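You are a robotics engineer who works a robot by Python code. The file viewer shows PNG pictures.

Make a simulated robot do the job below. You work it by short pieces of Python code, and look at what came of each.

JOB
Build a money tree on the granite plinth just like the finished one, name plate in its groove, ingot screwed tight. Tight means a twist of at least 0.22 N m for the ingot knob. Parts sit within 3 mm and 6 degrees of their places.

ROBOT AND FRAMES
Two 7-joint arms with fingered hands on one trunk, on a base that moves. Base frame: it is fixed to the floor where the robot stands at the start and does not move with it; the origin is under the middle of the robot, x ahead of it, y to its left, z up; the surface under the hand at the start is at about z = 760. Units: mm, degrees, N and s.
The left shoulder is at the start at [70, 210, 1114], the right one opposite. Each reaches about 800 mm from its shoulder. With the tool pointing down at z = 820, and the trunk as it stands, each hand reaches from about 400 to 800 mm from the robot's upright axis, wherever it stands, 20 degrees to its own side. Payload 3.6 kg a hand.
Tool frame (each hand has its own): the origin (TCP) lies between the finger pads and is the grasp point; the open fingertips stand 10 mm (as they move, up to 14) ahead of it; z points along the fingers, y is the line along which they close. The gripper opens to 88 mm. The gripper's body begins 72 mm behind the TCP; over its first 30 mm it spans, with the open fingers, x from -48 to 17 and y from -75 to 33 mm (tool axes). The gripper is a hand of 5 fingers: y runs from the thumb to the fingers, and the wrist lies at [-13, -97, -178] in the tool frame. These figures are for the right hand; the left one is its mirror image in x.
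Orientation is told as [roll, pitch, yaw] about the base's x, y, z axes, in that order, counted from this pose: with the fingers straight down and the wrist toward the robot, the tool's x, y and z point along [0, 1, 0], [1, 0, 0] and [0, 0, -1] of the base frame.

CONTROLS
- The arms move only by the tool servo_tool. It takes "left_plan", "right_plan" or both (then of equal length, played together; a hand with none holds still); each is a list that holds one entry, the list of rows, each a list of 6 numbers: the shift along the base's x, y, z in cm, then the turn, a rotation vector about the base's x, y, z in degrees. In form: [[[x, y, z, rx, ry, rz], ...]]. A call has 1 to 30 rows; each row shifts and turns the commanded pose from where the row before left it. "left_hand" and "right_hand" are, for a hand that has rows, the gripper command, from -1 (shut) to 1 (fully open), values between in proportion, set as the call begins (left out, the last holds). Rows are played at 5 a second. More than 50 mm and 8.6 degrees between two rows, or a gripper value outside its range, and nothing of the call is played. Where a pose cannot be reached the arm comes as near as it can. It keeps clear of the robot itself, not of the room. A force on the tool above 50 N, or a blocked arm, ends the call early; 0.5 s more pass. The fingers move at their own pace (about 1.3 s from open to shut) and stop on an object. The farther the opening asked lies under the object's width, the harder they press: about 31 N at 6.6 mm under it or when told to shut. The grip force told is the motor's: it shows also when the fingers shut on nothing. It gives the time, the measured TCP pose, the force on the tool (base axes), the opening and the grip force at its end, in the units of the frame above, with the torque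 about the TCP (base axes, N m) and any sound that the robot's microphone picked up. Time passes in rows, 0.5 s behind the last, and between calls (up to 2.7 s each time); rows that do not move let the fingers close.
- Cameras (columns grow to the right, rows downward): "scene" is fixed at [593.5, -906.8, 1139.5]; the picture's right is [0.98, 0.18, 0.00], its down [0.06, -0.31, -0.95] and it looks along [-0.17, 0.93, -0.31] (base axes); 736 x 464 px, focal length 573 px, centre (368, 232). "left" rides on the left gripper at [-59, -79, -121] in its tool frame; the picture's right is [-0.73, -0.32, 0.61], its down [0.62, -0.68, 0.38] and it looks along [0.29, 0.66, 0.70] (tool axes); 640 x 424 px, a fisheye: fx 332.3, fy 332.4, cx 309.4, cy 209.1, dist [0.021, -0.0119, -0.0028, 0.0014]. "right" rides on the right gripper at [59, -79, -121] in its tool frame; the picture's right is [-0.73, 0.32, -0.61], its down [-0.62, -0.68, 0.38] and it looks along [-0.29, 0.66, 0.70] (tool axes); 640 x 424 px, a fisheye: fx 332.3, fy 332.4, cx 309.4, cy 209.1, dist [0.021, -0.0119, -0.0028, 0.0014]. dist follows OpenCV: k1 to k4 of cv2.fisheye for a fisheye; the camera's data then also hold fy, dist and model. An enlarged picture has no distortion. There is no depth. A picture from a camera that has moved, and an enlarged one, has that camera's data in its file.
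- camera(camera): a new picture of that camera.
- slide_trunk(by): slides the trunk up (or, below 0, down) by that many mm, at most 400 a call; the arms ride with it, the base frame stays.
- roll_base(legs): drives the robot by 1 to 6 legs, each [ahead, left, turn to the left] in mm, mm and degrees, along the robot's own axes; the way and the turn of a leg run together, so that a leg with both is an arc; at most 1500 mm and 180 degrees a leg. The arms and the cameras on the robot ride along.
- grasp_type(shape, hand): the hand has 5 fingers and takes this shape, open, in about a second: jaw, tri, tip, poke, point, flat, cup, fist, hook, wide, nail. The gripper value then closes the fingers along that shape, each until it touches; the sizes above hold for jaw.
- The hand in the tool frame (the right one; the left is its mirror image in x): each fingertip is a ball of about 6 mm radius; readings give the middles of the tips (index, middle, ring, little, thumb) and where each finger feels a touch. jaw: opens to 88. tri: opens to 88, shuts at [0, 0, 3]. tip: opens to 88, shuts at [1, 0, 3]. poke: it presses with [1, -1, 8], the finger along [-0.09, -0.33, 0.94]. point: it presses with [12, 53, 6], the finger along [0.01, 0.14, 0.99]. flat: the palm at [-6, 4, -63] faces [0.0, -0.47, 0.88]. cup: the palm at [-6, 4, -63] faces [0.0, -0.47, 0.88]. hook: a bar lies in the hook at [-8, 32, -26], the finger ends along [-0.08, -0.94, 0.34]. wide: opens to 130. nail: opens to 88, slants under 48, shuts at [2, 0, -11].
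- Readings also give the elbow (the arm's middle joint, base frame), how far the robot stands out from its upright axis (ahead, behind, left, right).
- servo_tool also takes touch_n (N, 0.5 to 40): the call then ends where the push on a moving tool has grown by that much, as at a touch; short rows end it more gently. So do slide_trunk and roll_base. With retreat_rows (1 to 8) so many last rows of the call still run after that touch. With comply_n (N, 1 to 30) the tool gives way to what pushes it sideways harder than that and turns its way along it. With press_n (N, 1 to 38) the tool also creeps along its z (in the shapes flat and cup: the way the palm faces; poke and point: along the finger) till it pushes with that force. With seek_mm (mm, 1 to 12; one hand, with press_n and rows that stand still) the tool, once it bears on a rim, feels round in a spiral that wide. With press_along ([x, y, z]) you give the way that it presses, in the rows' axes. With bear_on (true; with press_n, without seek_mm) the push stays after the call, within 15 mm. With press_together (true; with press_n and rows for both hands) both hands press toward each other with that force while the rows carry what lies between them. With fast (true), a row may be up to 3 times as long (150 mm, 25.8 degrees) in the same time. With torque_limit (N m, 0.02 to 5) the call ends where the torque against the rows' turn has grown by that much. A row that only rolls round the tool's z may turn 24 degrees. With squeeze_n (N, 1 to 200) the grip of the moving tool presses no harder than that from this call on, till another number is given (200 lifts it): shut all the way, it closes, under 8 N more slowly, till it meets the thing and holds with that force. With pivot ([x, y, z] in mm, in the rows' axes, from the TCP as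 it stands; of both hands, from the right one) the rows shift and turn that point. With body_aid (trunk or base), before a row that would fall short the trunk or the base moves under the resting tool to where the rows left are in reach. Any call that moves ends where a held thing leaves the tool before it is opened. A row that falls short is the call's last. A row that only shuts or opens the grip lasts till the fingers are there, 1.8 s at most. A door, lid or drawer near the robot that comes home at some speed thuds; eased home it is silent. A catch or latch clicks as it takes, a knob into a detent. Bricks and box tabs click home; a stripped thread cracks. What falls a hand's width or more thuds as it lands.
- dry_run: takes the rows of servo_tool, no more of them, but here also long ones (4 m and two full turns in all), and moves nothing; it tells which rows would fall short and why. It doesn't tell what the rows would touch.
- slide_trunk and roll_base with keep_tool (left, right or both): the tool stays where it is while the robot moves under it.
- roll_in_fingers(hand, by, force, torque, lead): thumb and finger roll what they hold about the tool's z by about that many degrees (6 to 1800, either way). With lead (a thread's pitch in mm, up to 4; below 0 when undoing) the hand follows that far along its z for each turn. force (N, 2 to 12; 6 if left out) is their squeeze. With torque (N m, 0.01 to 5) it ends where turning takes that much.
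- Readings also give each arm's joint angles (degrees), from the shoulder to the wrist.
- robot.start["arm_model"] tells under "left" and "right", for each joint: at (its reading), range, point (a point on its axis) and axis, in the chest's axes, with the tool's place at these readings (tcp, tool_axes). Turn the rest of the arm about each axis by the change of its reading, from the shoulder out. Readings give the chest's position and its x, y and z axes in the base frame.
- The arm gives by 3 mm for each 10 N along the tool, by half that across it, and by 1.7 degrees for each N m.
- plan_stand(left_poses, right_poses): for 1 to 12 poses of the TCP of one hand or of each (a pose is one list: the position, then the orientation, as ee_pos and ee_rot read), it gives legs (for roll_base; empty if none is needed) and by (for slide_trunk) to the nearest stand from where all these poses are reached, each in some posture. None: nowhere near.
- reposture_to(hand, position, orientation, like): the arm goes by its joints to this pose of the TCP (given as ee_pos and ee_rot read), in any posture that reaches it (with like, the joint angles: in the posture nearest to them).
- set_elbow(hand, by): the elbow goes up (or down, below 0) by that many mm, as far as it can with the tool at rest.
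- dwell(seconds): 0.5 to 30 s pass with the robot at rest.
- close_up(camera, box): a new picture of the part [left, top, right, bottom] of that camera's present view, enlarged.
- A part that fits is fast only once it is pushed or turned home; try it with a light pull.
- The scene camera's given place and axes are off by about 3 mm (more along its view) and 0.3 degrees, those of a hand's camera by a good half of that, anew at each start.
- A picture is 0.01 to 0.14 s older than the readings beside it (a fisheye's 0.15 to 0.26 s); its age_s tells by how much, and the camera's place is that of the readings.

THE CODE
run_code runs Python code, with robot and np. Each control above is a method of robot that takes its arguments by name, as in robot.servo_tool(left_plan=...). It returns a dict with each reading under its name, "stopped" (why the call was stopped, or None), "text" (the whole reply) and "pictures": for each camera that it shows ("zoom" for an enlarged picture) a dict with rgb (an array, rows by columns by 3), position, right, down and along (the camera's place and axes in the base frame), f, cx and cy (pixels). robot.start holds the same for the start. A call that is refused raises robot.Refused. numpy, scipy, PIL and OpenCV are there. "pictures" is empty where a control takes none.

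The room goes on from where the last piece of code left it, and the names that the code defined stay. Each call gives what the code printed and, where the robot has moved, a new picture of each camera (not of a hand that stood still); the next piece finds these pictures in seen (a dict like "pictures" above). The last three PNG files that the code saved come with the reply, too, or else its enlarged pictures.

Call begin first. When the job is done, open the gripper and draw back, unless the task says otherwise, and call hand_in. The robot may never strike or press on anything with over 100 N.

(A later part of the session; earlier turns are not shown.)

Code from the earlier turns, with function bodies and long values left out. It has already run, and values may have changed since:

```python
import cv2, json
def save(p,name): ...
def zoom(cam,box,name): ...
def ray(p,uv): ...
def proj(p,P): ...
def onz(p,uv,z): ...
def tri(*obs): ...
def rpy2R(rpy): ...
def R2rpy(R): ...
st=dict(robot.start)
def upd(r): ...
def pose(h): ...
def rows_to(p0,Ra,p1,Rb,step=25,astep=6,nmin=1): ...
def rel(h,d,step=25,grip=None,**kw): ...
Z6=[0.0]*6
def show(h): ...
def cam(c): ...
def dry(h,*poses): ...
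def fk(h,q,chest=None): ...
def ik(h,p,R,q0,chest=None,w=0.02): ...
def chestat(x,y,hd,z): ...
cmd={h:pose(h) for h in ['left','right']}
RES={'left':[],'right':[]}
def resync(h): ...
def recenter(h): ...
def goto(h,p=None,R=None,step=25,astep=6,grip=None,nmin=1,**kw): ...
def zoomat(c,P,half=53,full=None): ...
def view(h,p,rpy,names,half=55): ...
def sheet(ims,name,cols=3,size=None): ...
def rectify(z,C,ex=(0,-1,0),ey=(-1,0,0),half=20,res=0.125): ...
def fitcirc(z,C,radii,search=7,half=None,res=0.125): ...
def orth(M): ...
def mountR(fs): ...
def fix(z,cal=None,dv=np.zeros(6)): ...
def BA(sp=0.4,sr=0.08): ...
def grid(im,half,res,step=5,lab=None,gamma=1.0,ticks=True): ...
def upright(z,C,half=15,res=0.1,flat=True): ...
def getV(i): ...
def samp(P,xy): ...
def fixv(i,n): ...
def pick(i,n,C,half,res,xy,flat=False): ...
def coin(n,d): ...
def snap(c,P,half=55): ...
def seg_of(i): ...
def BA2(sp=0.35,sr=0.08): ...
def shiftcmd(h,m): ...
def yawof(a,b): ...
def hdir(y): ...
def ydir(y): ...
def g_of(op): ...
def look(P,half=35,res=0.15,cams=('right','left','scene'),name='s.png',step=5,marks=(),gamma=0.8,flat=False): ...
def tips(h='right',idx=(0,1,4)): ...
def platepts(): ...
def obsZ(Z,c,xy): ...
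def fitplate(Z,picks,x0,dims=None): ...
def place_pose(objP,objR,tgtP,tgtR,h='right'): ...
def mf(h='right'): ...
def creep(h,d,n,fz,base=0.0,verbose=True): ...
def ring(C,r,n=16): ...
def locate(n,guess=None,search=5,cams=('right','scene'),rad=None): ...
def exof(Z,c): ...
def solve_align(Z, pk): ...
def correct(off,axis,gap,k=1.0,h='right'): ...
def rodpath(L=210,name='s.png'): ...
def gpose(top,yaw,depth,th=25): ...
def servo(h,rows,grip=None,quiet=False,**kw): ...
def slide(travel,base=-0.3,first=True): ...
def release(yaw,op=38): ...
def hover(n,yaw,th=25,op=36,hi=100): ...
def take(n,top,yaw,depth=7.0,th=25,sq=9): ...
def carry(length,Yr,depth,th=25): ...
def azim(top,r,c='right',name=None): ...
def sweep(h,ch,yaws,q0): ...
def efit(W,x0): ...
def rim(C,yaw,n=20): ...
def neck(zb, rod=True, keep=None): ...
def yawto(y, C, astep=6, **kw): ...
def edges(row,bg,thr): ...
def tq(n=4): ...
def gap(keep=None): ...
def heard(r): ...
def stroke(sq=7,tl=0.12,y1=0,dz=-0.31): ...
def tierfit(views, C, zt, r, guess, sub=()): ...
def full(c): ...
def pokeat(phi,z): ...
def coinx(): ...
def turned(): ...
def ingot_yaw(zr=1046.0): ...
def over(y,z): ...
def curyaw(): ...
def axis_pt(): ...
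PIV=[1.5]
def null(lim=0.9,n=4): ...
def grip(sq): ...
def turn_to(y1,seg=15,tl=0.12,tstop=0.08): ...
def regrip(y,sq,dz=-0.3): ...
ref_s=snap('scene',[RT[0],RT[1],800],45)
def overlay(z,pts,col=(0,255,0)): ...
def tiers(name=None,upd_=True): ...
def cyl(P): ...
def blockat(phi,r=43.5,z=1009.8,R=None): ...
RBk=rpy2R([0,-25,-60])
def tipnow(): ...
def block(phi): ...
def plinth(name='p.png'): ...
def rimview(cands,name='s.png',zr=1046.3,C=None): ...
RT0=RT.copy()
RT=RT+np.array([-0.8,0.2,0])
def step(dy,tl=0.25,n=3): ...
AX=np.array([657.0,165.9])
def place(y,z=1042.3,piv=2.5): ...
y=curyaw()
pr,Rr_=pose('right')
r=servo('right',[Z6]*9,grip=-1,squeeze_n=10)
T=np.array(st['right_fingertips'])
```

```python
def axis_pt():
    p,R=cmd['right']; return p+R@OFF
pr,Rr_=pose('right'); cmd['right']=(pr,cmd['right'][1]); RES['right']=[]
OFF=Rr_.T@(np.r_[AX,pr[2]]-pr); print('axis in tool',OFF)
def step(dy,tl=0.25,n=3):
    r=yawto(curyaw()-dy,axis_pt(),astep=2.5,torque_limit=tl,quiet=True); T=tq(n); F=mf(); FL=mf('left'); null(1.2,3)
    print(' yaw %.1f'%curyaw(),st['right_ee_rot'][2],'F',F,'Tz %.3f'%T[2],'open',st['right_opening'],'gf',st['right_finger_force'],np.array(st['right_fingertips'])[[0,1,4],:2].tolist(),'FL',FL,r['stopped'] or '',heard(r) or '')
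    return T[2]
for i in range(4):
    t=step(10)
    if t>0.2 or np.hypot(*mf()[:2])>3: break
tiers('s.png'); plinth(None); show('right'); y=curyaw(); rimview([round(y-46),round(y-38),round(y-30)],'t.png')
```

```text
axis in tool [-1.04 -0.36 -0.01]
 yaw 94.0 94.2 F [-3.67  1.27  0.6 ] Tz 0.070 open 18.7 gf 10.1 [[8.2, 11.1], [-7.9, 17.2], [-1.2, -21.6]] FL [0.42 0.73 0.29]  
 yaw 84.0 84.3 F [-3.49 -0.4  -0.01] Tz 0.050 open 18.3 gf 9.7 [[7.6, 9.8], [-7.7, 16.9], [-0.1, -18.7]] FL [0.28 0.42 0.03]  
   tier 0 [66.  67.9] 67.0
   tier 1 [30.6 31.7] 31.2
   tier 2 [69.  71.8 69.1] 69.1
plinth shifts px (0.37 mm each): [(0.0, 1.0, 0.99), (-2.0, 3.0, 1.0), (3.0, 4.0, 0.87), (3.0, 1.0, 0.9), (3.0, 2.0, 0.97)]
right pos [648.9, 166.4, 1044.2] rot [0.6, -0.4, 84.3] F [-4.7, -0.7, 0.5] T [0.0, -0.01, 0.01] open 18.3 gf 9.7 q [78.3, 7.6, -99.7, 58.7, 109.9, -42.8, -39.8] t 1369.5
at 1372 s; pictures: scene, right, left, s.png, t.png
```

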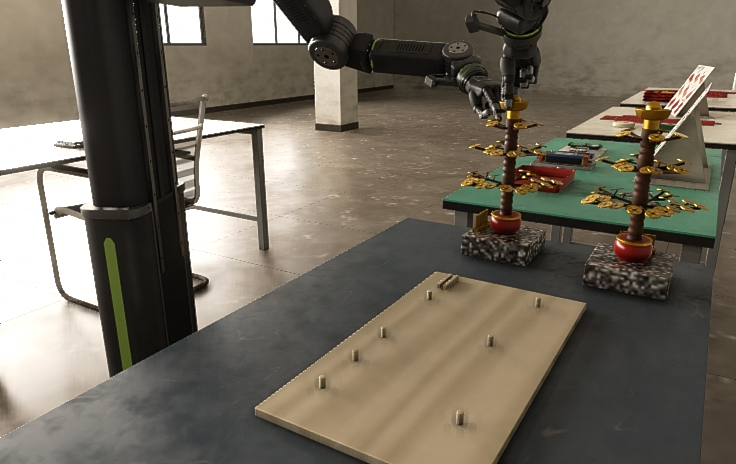

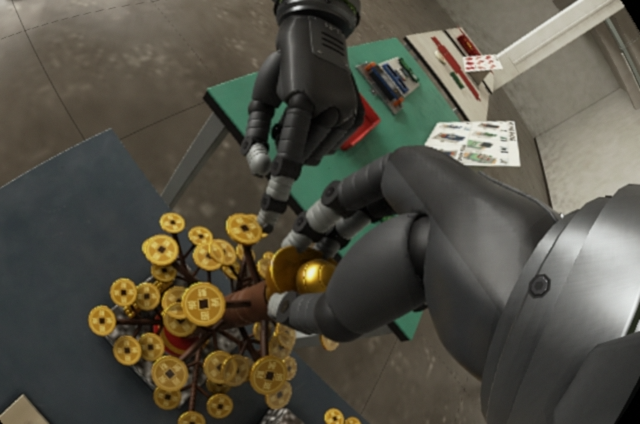

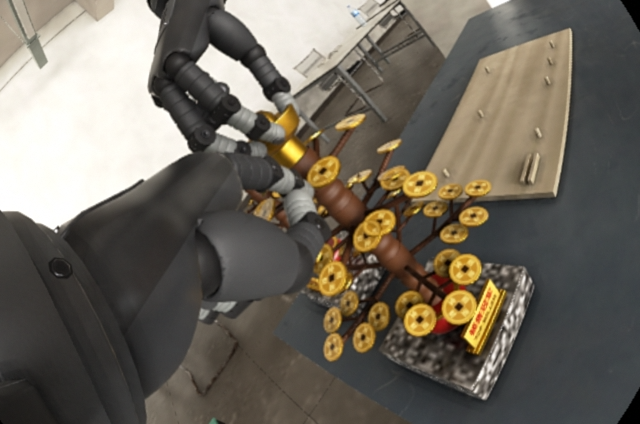

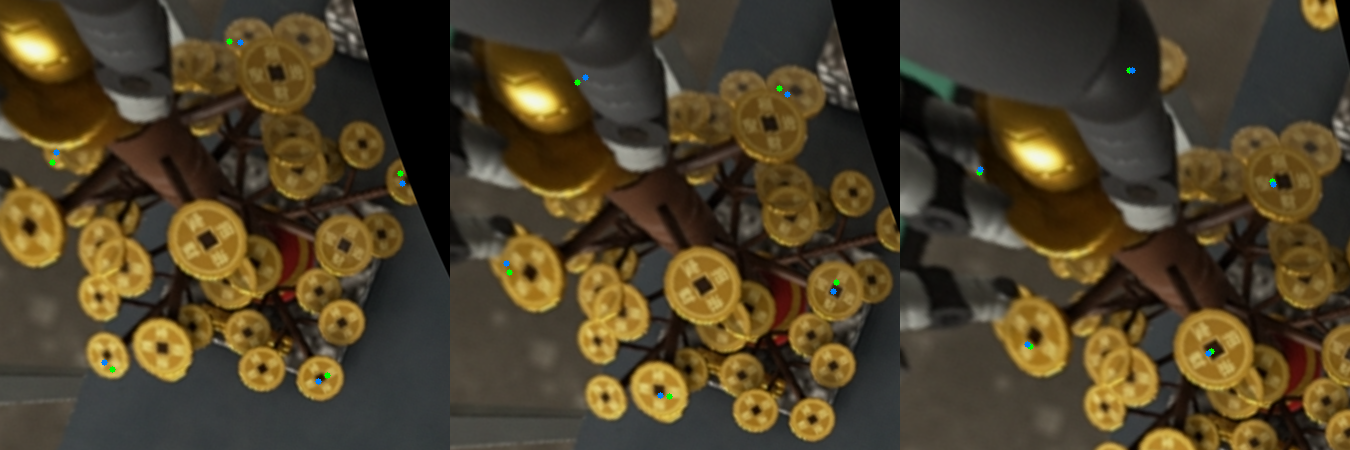

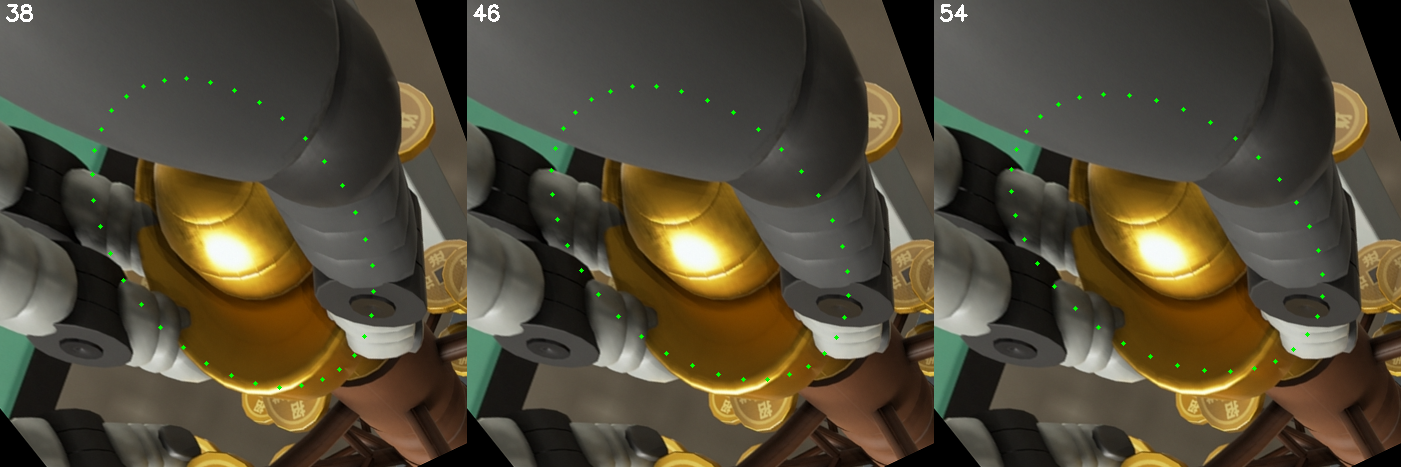

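```python
r=servo('right',[Z6]*7,grip=g_of(66)); show('right'); print(mf(),mf('left')); plinth(None)
rel('right',[7,0,0],step=2); upd(robot.dwell(seconds=0.6)); show('right')
tiers('s.png'); rimview([5,15,25],'t.png'); Z=look([RT[0],RT[1],1030],half=45,res=0.19,step=10,name='u.png')
```

```text
right pos [651.2, 165.8, 1042.8] rot [0.5, -0.3, 84.2] F [0.4, 0.7, 0.1] T [-0.02, 0.01, -0.03] open 66.4 gf 0.1 q [78.5, 7.6, -99.9, 58.9, 109.7, -42.7, -39.5] t 1376.5
[-0.97 -0.22 -0.03] [0.4  0.37 0.18]
plinth shifts px (0.37 mm each): [(1.0, 2.0, 0.99), (-1.0, 3.0, 1.0), (4.0, 4.0, 0.86), (4.0, 2.0, 0.89), (3.0, 2.0, 0.96)]
right pos [657.6, 165.4, 1042.3] rot [0.5, -0.3, 84.2] F [-0.6, -0.3, 0.0] T [0.01, -0.02, 0.01] open 66.4 gf 0.1 q [78.0, 6.5, -98.8, 55.8, 110.5, -44.0, -41.7] t 1378.3
   tier 0 [66.2 67.6] 66.9
   tier 1 [25.1 30.9 31. ] 30.9
   tier 2 [71.7 72.5] 72.1
at 1379 s; pictures: scene, right, left, s.png, t.png, u.png
```

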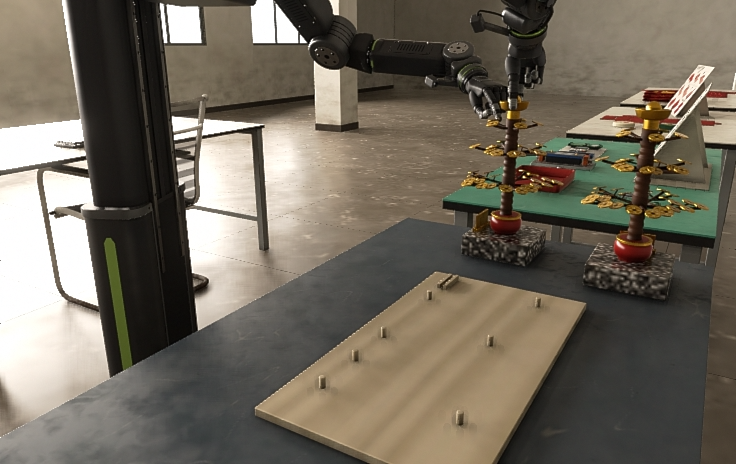

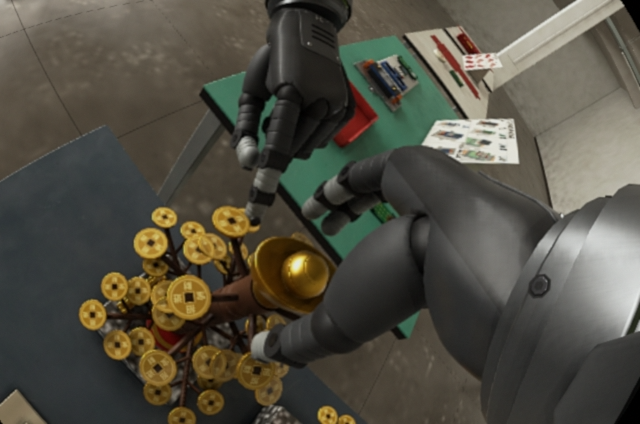

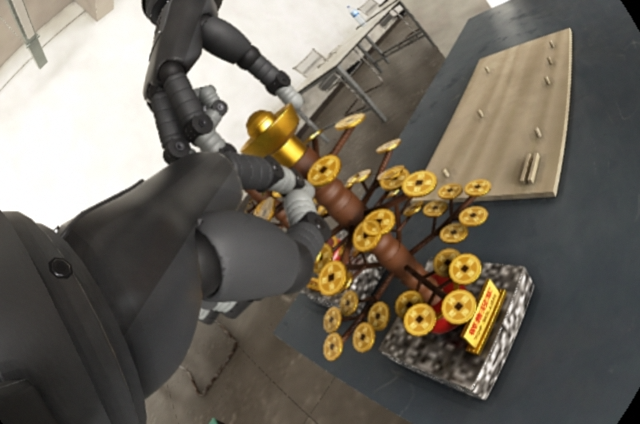

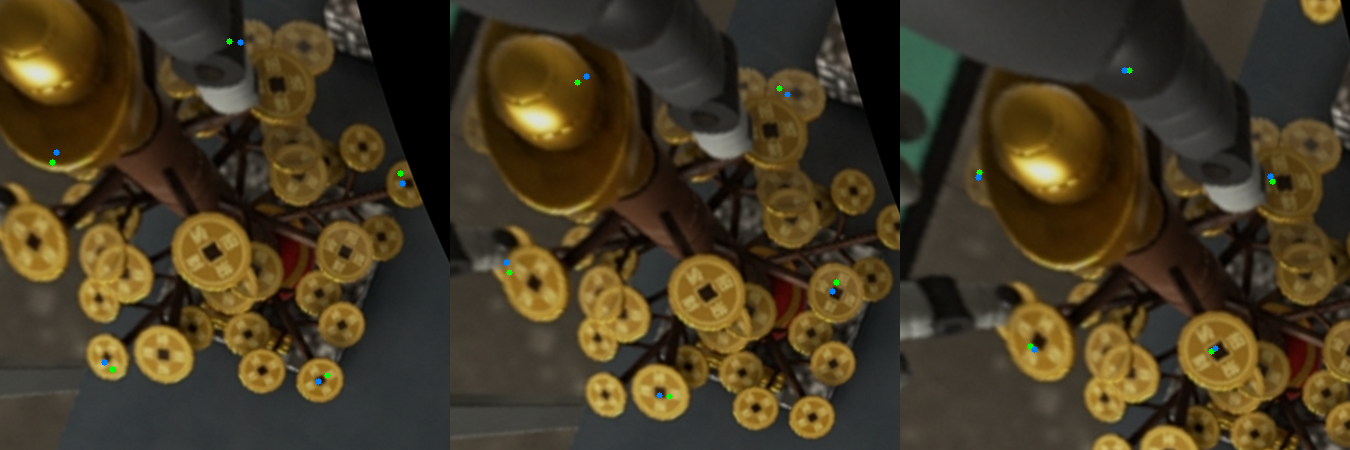

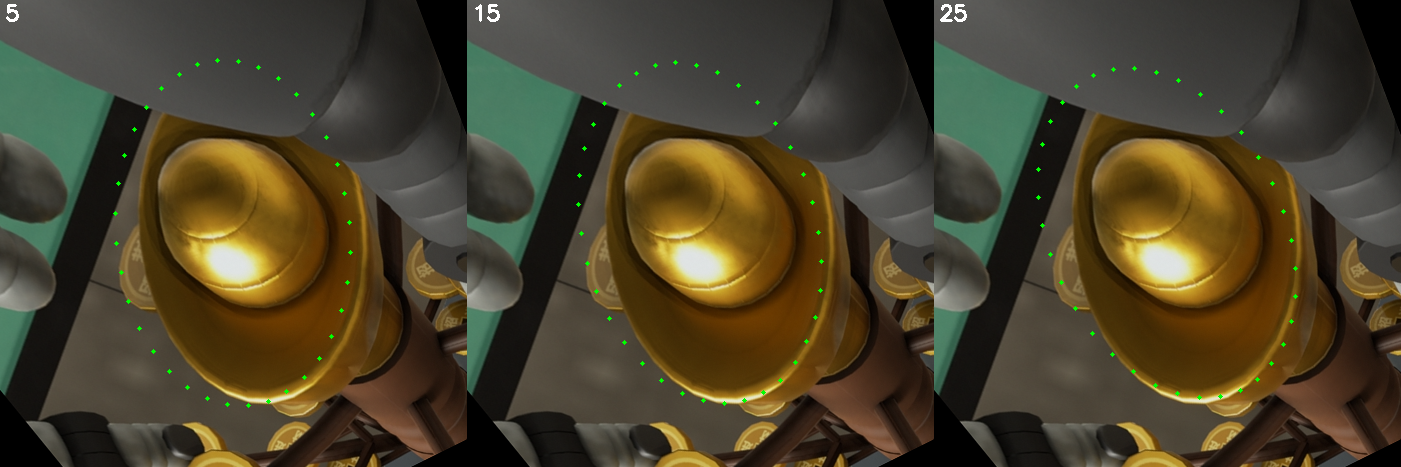

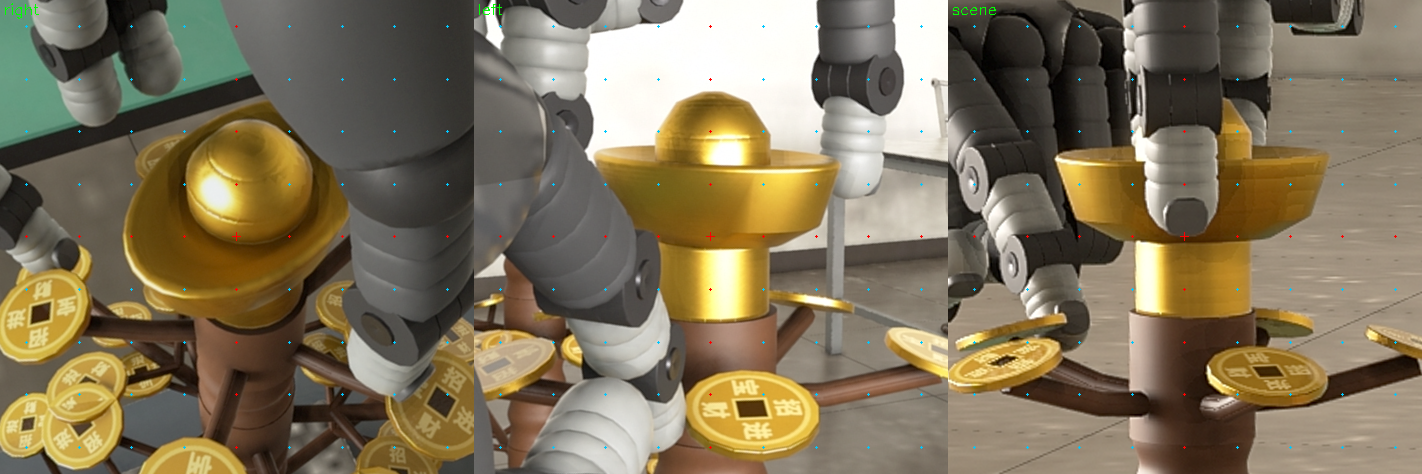

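```python
RT=np.array([659.0,164.3,RT[2]]); AX=RT[:2].copy()
servo('right',[Z6]*3,grip=g_of(54))
place(84,z=1042.5,piv=1.0); place(101,z=1042.5,piv=1.0); print(mf(),mf('left'),tipnow())
Z=look([RT[0],RT[1],1035],half=45,res=0.19,step=10,name='u.png'); rimview([8,13,18],'t.png',zr=1045)
```

```text
right pos [660.2, 164.4, 1042.1] rot [0.5, -0.3, 84.2] F [0.2, 0.3, -0.2] T [0.03, 0.01, -0.03] open 54.6 gf 0.0 q [77.7, 6.5, -98.5, 55.2, 110.6, -44.3, -42.4] t 1382.6
right pos [659.2, 165.4, 1042.1] rot [0.5, -0.1, 100.8] F [0.0, 0.6, -1.3] T [0.0, 0.0, 0.04] open 54.6 gf 0.1 q [74.7, -1.0, -90.6, 38.0, 116.1, -60.2, -69.0] t 1386.9
[-0.19  0.01 -0.18] [ 0.12 -0.26 -0.25] [  43.4  122.9 1008.8]
at 1387 s; pictures: scene, right, u.png, t.png
```

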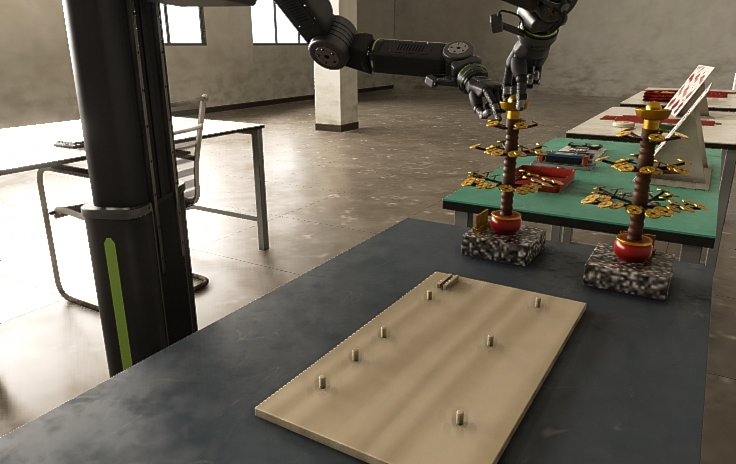

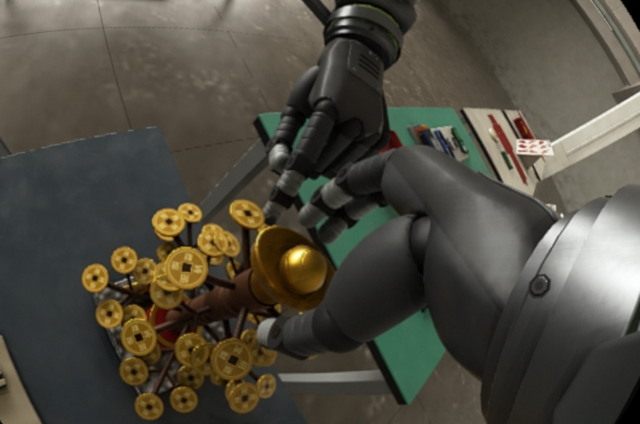

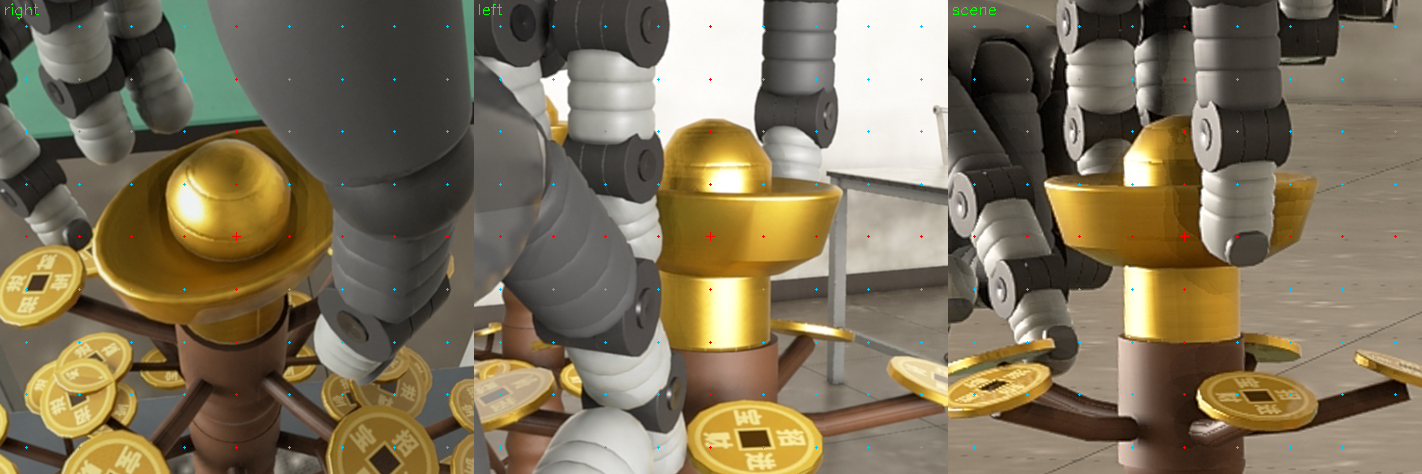

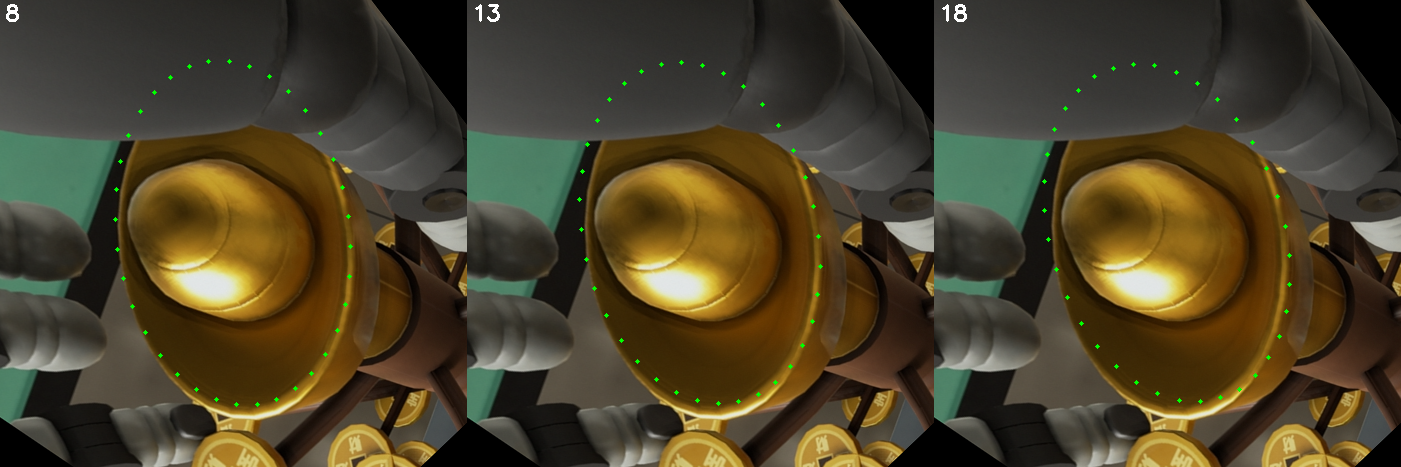

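```python
RT=np.array([658.2,164.3,RT[2]]); AX=RT[:2].copy()
place(98,z=1042.5,piv=1.0)
r=servo('right',[Z6]*9,grip=-1,squeeze_n=14); T=np.array(st['right_fingertips']); print(T[[0,1,4]],r.get('right_touch'),mf()); show('right')
upd(robot.dwell(seconds=1.0)); print(np.array(st['right_fingertips'])[[0,1,4]],mf()); plinth(None)
```

```text
right pos [657.0, 166.6, 1044.0] rot [0.1, -0.1, 98.1] F [0.5, 0.8, -0.9] T [0.0, -0.04, 0.02] open 54.6 gf 0.0 q [75.1, 1.5, -91.6, 43.8, 114.3, -56.6, -63.1] t 1390.8
[[  7.8  13.5   3.2]
 [ -7.2  13.3   2.7]
 [  1.7 -19.3   2.9]] [[8.5, 12.1, 3.2], [-5.9, 12.4, 5.9], None, None, [1.5, -18.5, 3.1]] [-1.15 -0.64 -0.1 ]
right pos [656.8, 166.2, 1041.9] rot [0.1, -0.1, 98.1] F [-1.3, -1.2, -0.1] T [0.01, -0.03, 0.01] open 15.5 gf 14.6 q [74.9, 1.5, -91.6, 43.9, 114.3, -56.5, -63.2] t 1394.1
[[  7.8  13.5   3.2]
 [ -7.2  13.3   2.7]
 [  1.7 -19.3   2.9]] [-2.52 -1.29 -0.17]
plinth shifts px (0.37 mm each): [(-3.0, -1.0, 0.99), (-5.0, 1.0, 1.0), (0.0, 2.0, 0.85), (0.0, 0.0, 0.9), (0.0, 0.0, 0.97)]
at 1395 s; pictures: scene, right, 2061_zoom.png
```

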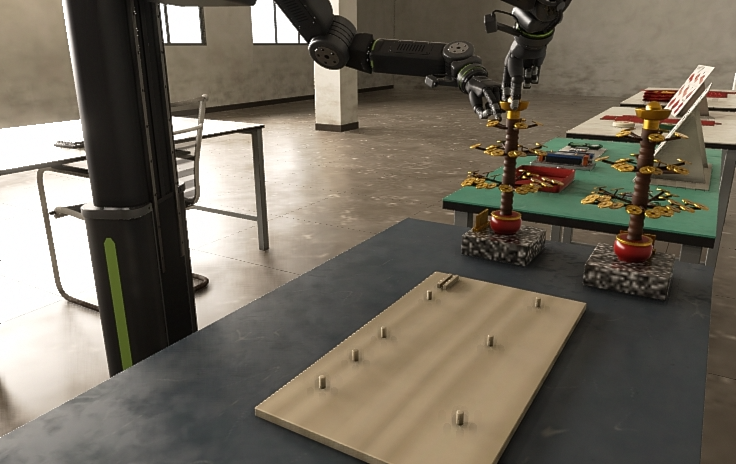

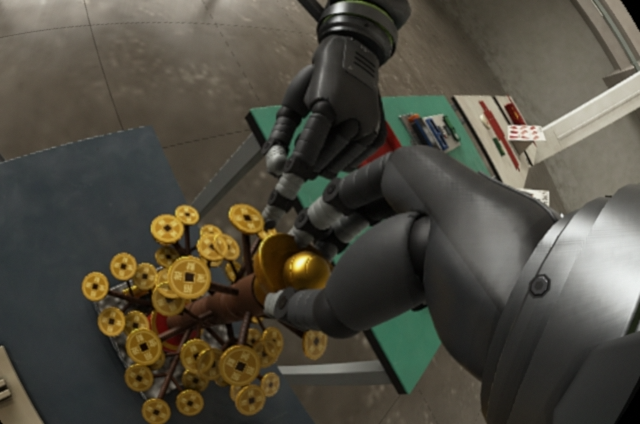

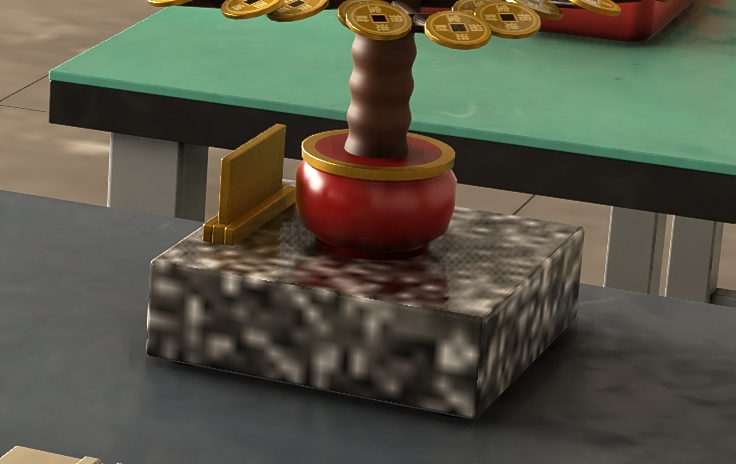

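```python
def plinth(name=None):
    z=snap('scene',[RT0[0],RT0[1],800],45); a=cv2.cvtColor(ref_s['rgb'].astype(np.uint8),cv2.COLOR_RGB2GRAY).astype(np.float32); b=cv2.cvtColor(z['rgb'].astype(np.uint8),cv2.COLOR_RGB2GRAY).astype(np.float32)
    out=[]
    for (u0,v0,u1,v1) in [(160,270,260,345),(370,320,480,395),(490,250,570,340),(215,135,280,215),(310,130,440,180),(40,60,140,130)]:
        S=cv2.matchTemplate(b[v0-35:v1+35,u0-35:u1+35],a[v0:v1,u0:u1],cv2.TM_CCOEFF_NORMED); i=np.unravel_index(S.argmax(),S.shape); out.append((int(i[1]-35),int(i[0]-35)))
    print('plinth shifts px (0.37 mm each; last is background):',out)
    if name: sheet([ref_s,z],name,cols=2)
plinth()
pr,Rr_=pose('right'); cmd['right']=(pr,cmd['right'][1]); RES['right']=[]
for d in ([0.8,-0.3,0],[0.8,-0.3,0]):
    r=servo('right',[[d[0]/10,d[1]/10,0,0,0,0]]+[Z6]*5); print(st['right_ee_pos'],mf(),st['right_opening'],np.array(st['right_fingertips'])[[0,1,4],:2].tolist())
    if np.hypot(*mf()[:2])<1.2 or np.hypot(*mf()[:2])>3.5: break
Z=look([RT[0],RT[1],1035],half=45,res=0.19,step=10,name='u.png')
```

```text
plinth shifts px (0.37 mm each; last is background): [(-1, 1), (-3, 3), (2, 3), (1, 2), (2, 2), (0, 0)]
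[657.4, 166.4, 1042.3] [-3.02 -1.51 -0.06] 15.5 [[7.9, 13.2], [-8.1, 13.7], [3.3, -19.2]]
[657.5, 166.0, 1042.0] [-3.11 -0.22 -0.33] 15.4 [[7.9, 13.2], [-8.0, 13.9], [3.2, -18.6]]
at 1398 s; pictures: scene, u.png
```

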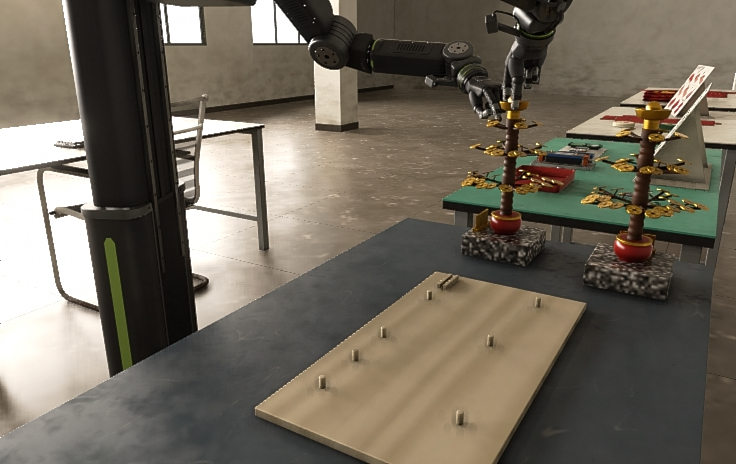

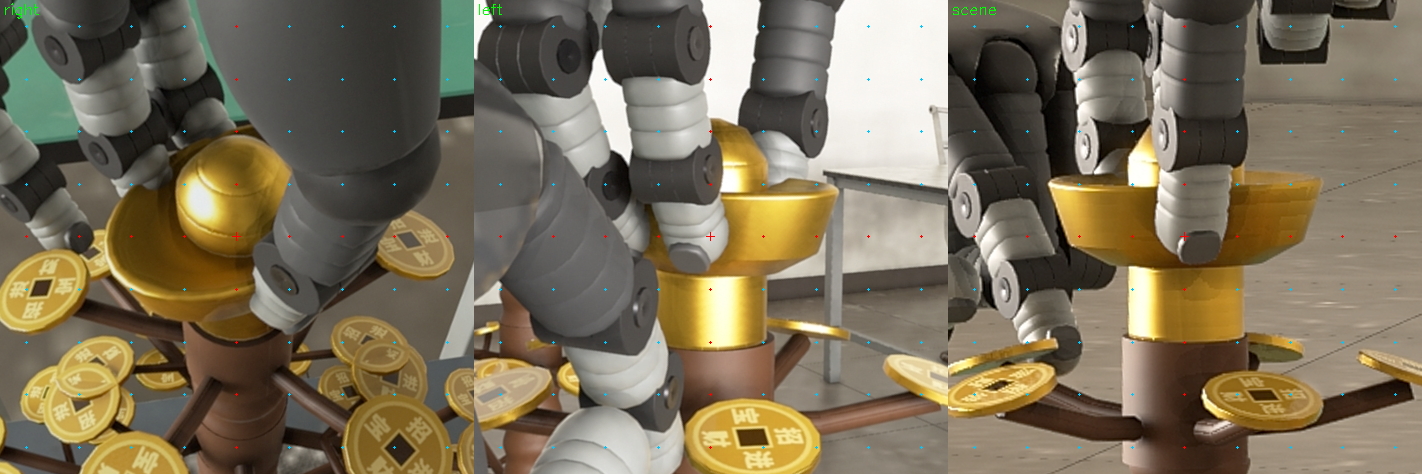

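```python
pr,Rr_=pose('right'); cmd['right']=(pr,cmd['right'][1]); RES['right']=[]
OFF=Rr_.T@(np.r_[658.0,164.6,pr[2]]-pr); print('axis in tool',OFF)
def step(dy,tl=0.3,n=3):
    r=yawto(curyaw()-dy,axis_pt(),astep=2,torque_limit=tl,quiet=True); t0=st['right_wrist_torque'][2]; T=tq(n); F=mf(); FL=mf('left'); R=pose('right')[1]
    print(' yaw %.1f'%curyaw(),st['right_ee_pos'],'F',F,'Ftool',np.round(R.T@F,1),'Tz %.2f %.3f'%(t0,T[2]),'op',st['right_opening'],'gf',st['right_finger_force'],np.array(st['right_fingertips'])[[0,1,4],:2].tolist(),'FL',np.round(FL,1),r['stopped'] or '',heard(r) or '')
    return T[2]
for i in range(4):
    t=step(6)
    if t>0.25 or np.hypot(*mf()[:2])>4: break
plinth(); tiers('s.png'); y=curyaw(); rimview([round(y-90),round(y-82),round(y-74)],'t.png',zr=1045)
```

```text
axis in tool [-0.31 -1.36 -0.  ]
 yaw 92.0 [659.1, 164.5, 1041.7] F [-0.91  0.37 -0.36] Ftool [0.9 0.4 0.4] Tz 0.05 0.043 op 15.0 gf 13.2 [[7.9, 13.2], [-5.9, 14.2], [2.2, -17.9]] FL [0.2 0.2 0. ]  
 yaw 86.0 [658.2, 165.5, 1043.0] F [ 0.29  1.28 -0.01] Ftool [-0.2  1.3  0. ] Tz 0.02 0.013 op 15.1 gf 13.9 [[7.0, 13.9], [-9.3, 15.3], [-1.1, -18.6]] FL [0.5 0.2 0.1]  
 yaw 80.0 [658.9, 167.5, 1042.7] F [-0.29  1.26 -0.16] Ftool [0.5 1.2 0.2] Tz 0.05 0.070 op 14.5 gf 13.9 [[7.4, 12.5], [-8.3, 14.1], [-2.4, -18.9]] FL [ 0.3  0.  -0.1]  
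 yaw 74.0 [658.7, 165.2, 1043.0] F [-0.94  2.07 -0.01] Ftool [1.5 1.7 0. ] Tz 0.10 0.037 op 14.6 gf 14.5 [[8.5, 12.7], [-7.6, 14.5], [-2.8, -18.9]] FL [ 0.3 -0.1  0. ]  
plinth shifts px (0.37 mm each; last is background): [(-4, -1), (-9, 3), (2, 5), (2, 1), (3, 2), (0, 0)]
   tier 0 [64.1 63.6] 63.8
   tier 1 [28.5 27.5 27.2] 27.5
   tier 2 [70.2 67.6 65.3] 67.6
at 1410 s; pictures: scene, right, left, s.png, t.png
```

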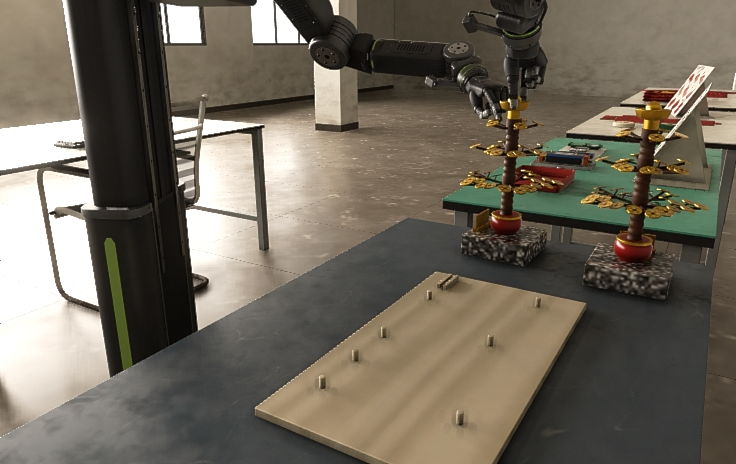

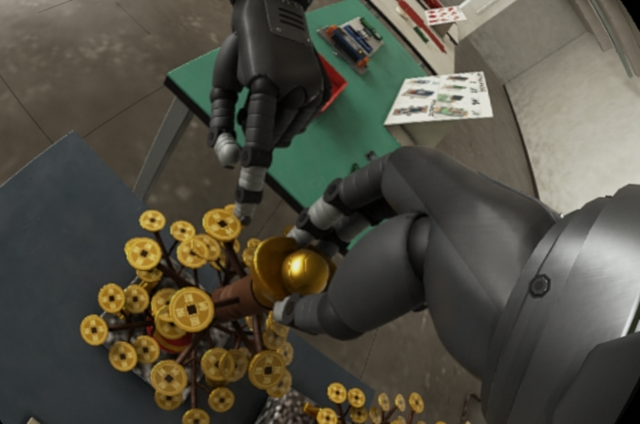

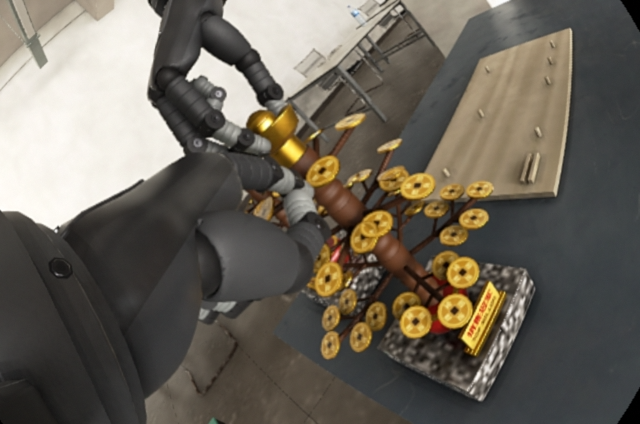

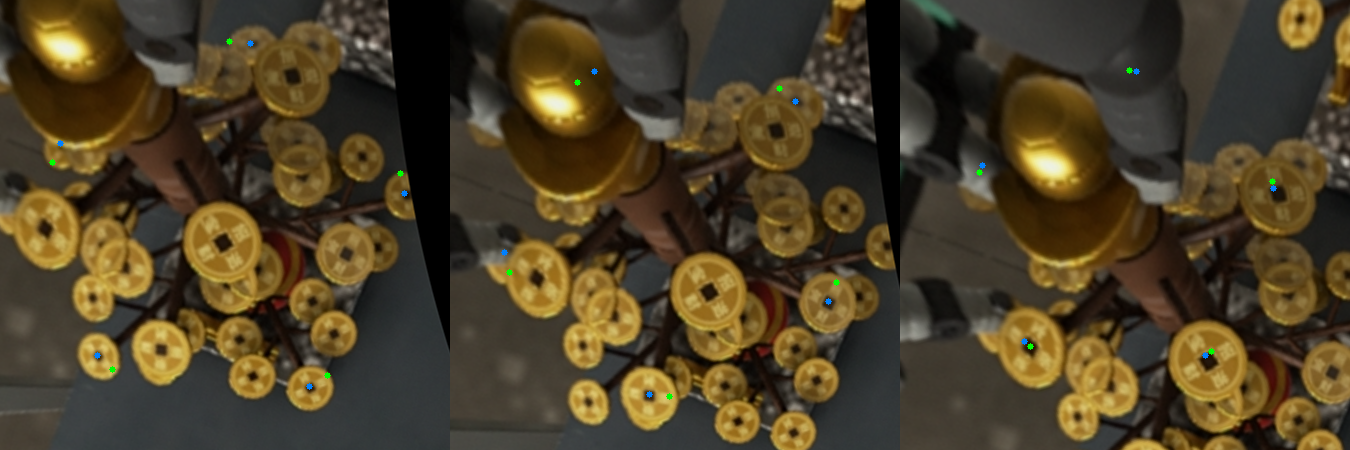

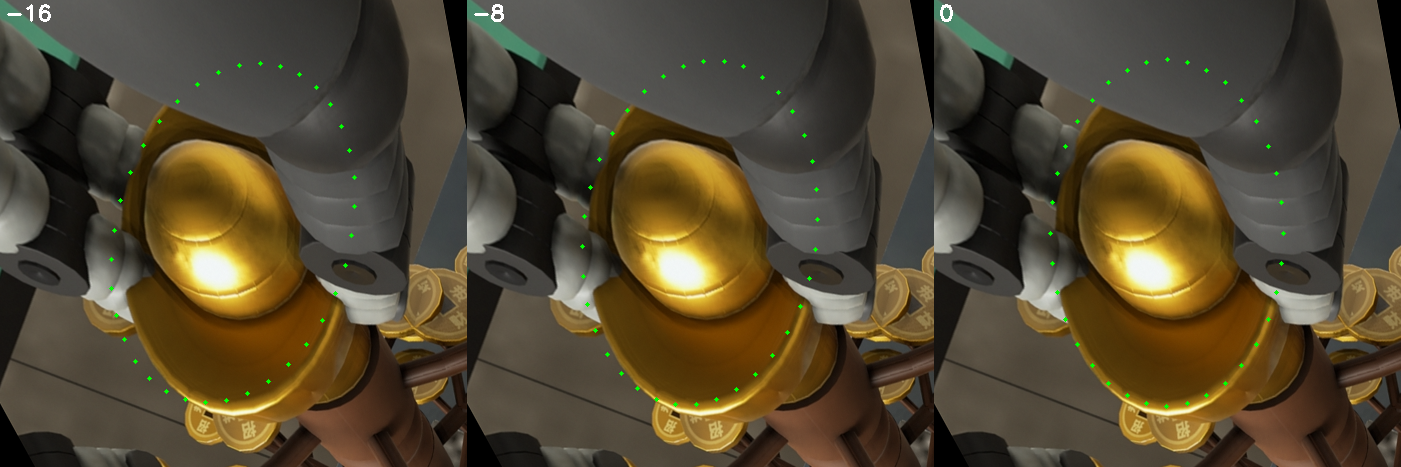

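```python
def gray(z): return cv2.cvtColor(z['rgb'].astype(np.uint8),cv2.COLOR_RGB2GRAY).astype(np.float32)
def subpix(a,b,box,m=12):
    u0,v0,u1,v1=box; S=cv2.matchTemplate(b[v0-m:v1+m,u0-m:u1+m],a[v0:v1,u0:u1],cv2.TM_CCOEFF_NORMED); i,j=np.unravel_index(S.argmax(),S.shape); i=np.clip(i,1,2*m-1); j=np.clip(j,1,2*m-1)
    f=lambda l,c,r:(l-r)/(2*(l-2*c+r)); return round(float(j-m+f(*S[i,j-1:j+2])),2),round(float(i-m+f(*S[i-1:i+2,j])),2)
A=[];Bq=[]
for i in range(6):
    r=upd(robot.dwell(seconds=0.7)); A.append(snap('scene',[RT0[0],RT0[1],800],45)); Bq.append(snap('scene',[RT0[0],RT0[1],1010],39))
    a0,a=gray(A[0]),gray(A[-1]); b0,b=gray(Bq[0]),gray(Bq[-1])
    print(r['clock'],'plinth',subpix(a0,a,(370,320,480,395)),subpix(a0,a,(215,135,280,215)),'bigcoin',subpix(a0,a,(420,14,490,50)),'neck',subpix(b0,b,(330,170,410,215)),'F',r['right_wrist_force'],r['right_wrist_torque'],r['right_opening'],r['right_finger_force'],r.get('right_touch'),r.get('left_touch'))
sheet([A[0],A[-1],Bq[0],Bq[-1]],'s.png',cols=2)
```

```text
1410.3 plinth (-0.0, 0.0) (-0.01, 0.0) bigcoin (-0.0, -0.0) neck (0.01, 0.01) F [-0.6, 1.5, 0.8] [-0.02, 0.03, 0.06] 15.1 14.1 [[7.5, 12.7, 3.5], [-7.4, 15.2, 4.4], None, None, [-2.8, -17.4, 3.1]] [[-15.3, 57.4, 1.7], None, None, None, None]
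1411.2 plinth (-0.82, 0.1) (0.03, 0.04) bigcoin (-0.84, 0.02) neck (0.14, -0.08) F [-0.1, 1.9, -0.4] [-0.03, -0.02, 0.06] 15.1 14.1 [[7.0, 13.2, 2.2], [-8.3, 15.2, 3.8], None, None, [-3.0, -17.5, 3.3]] [[-15.2, 57.5, 1.9], None, None, None, None]
1412.2 plinth (-1.63, 0.14) (0.1, 0.07) bigcoin (-1.61, 0.01) neck (0.32, -0.05) F [-1.2, 1.2, 0.3] [-0.02, 0.02, 0.05] 15.1 14.1 [[7.3, 12.9, 3.5], [-7.7, 15.1, 4.4], None, None, [-2.1, -18.0, 3.1]] [[-15.1, 56.5, 1.8], None, None, None, None]
1413.1 plinth (-2.32, 0.12) (0.24, 0.12) bigcoin (-2.28, 0.13) neck (0.63, -0.01) F [-0.6, 1.8, 0.2] [-0.02, -0.01, 0.01] 15.1 14.3 [[7.0, 13.4, 3.1], [-8.0, 15.4, 4.5], None, None, [-2.0, -18.5, 3.0]] [[-15.0, 56.6, 1.9], None, None, None, None]
1414.0 plinth (-2.94, 0.16) (0.45, 0.15) bigcoin (-2.98, 0.13) neck (0.81, -0.01) F [0.7, 1.3, 0.3] [-0.05, 0.01, 0.09] 15.1 14.0 [[7.3, 12.9, 2.1], [-7.9, 15.3, 4.3], None, None, [-1.8, -18.1, 3.7]] [[-15.1, 57.1, 2.1], None, None, None, None]
1414.9 plinth (-3.49, 0.19) (0.56, -0.15) bigcoin (-3.71, 0.08) neck (0.92, -0.01) F [-0.5, 2.1, -0.4] [-0.03, 0.02, 0.02] 15.1 14.2 [[6.8, 13.2, 3.0], [-7.6, 14.9, 3.7], None, None, [-1.8, -18.1, 3.4]] [[-14.4, 57.4, 2.1], None, None, None, None]
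at 1415 s; pictures: scene, s.png
```

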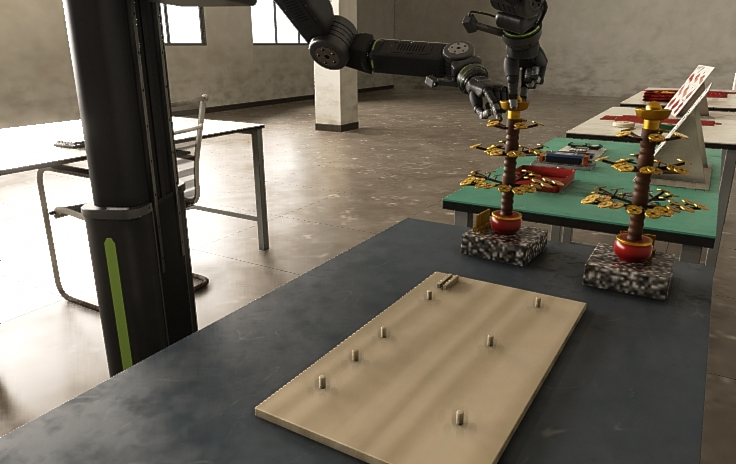

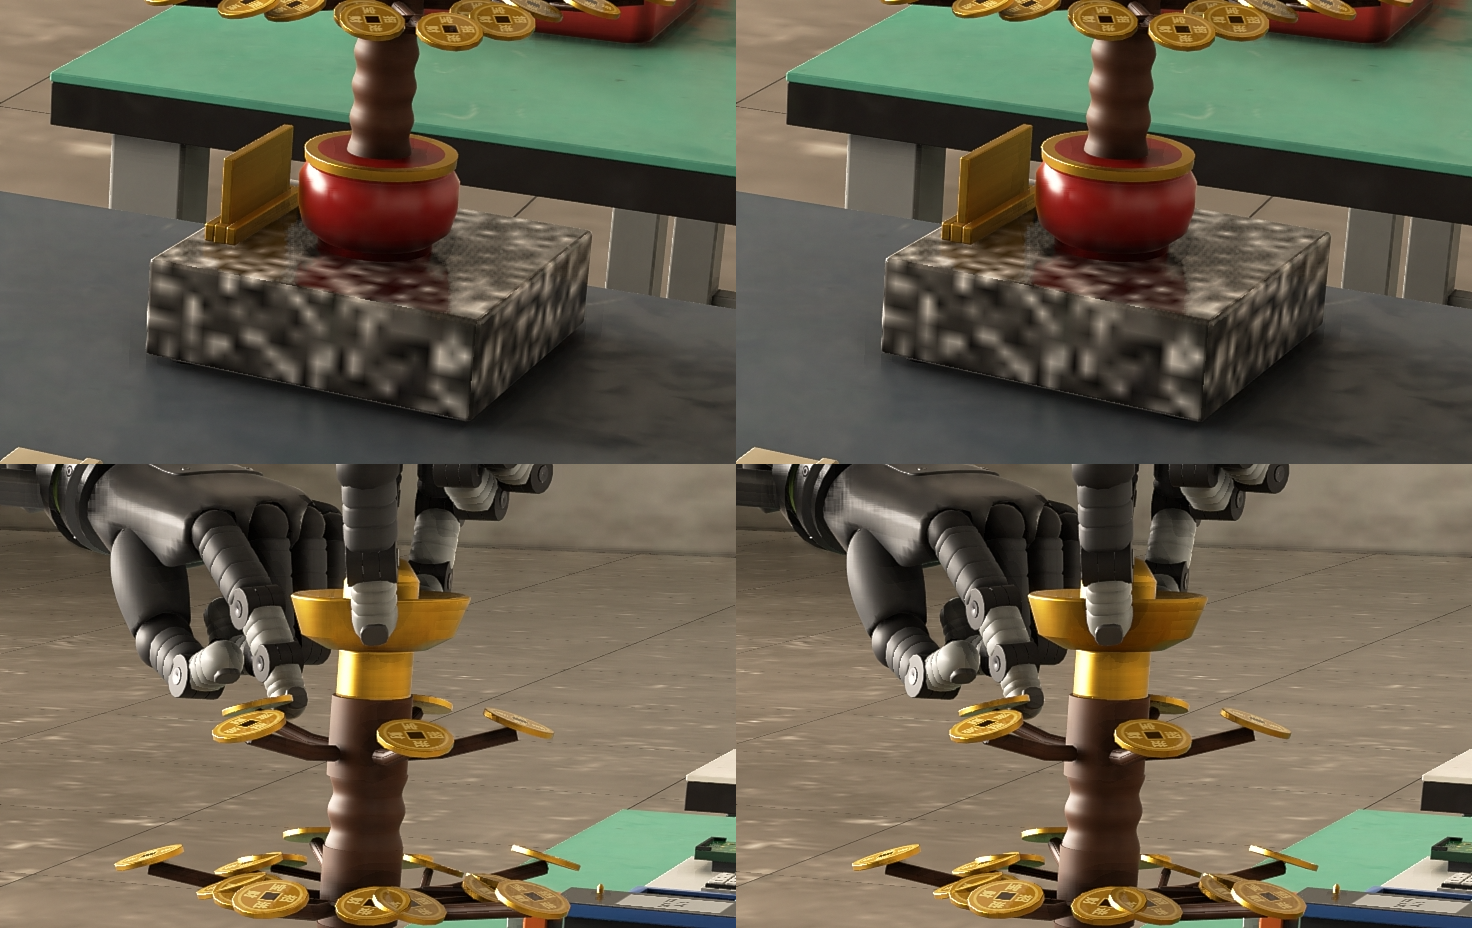

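```python
def creepwatch(n=4):
    A=[]
    for i in range(n):
        r=upd(robot.dwell(seconds=0.7)); A.append(gray(snap('scene',[RT0[0],RT0[1],800],45)))
        print(r['clock'],'plinth',subpix(A[0],A[-1],(370,320,460,395)),subpix(A[0],A[-1],(225,140,285,215)),'F',mf(),r['right_wrist_torque'],r['right_opening'],r['right_finger_force'],np.array(r['right_fingertips'])[[0,1,4],:2].tolist(),r.get('left_touch'))
goto('left',blockat(116,44,1009),RBk,step=3,quiet=True); goto('left',blockat(114,130,1025),RBk,step=15,quiet=True)
creepwatch(4); plinth()
```

```text
1418.5 plinth (0.0, -0.0) (0.07, -0.0) F [0.  0.1 0.1] [0.06, 0.01, 0.04] 15.0 14.0 [[6.8, 12.3], [-7.6, 14.5], [-2.4, -17.5]] None
1419.2 plinth (0.0, 0.0) (0.07, -0.0) F [ 0.29 -0.13 -0.1 ] [0.05, -0.01, 0.06] 15.0 13.9 [[6.8, 12.3], [-7.6, 14.5], [-2.4, -17.5]] None
1419.9 plinth (0.0, 0.0) (0.07, -0.0) F [ 0.23  0.02 -0.21] [0.01, 0.02, 0.03] 15.0 14.1 [[6.8, 12.3], [-7.6, 14.5], [-2.4, -17.5]] None
1420.6 plinth (-0.0, 0.0) (0.07, -0.0) F [-0.16  0.    0.25] [0.06, -0.02, 0.06] 15.0 13.5 [[6.8, 12.3], [-7.6, 14.5], [-2.4, -17.5]] None
plinth shifts px (0.37 mm each; last is background): [(-6, -3), (-14, 3), (2, 6), (3, 1), (4, 2), (0, 0)]
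at 1421 s; pictures: scene, left, 2138_zoom.png, 2141_zoom.png, 2143_zoom.png
```

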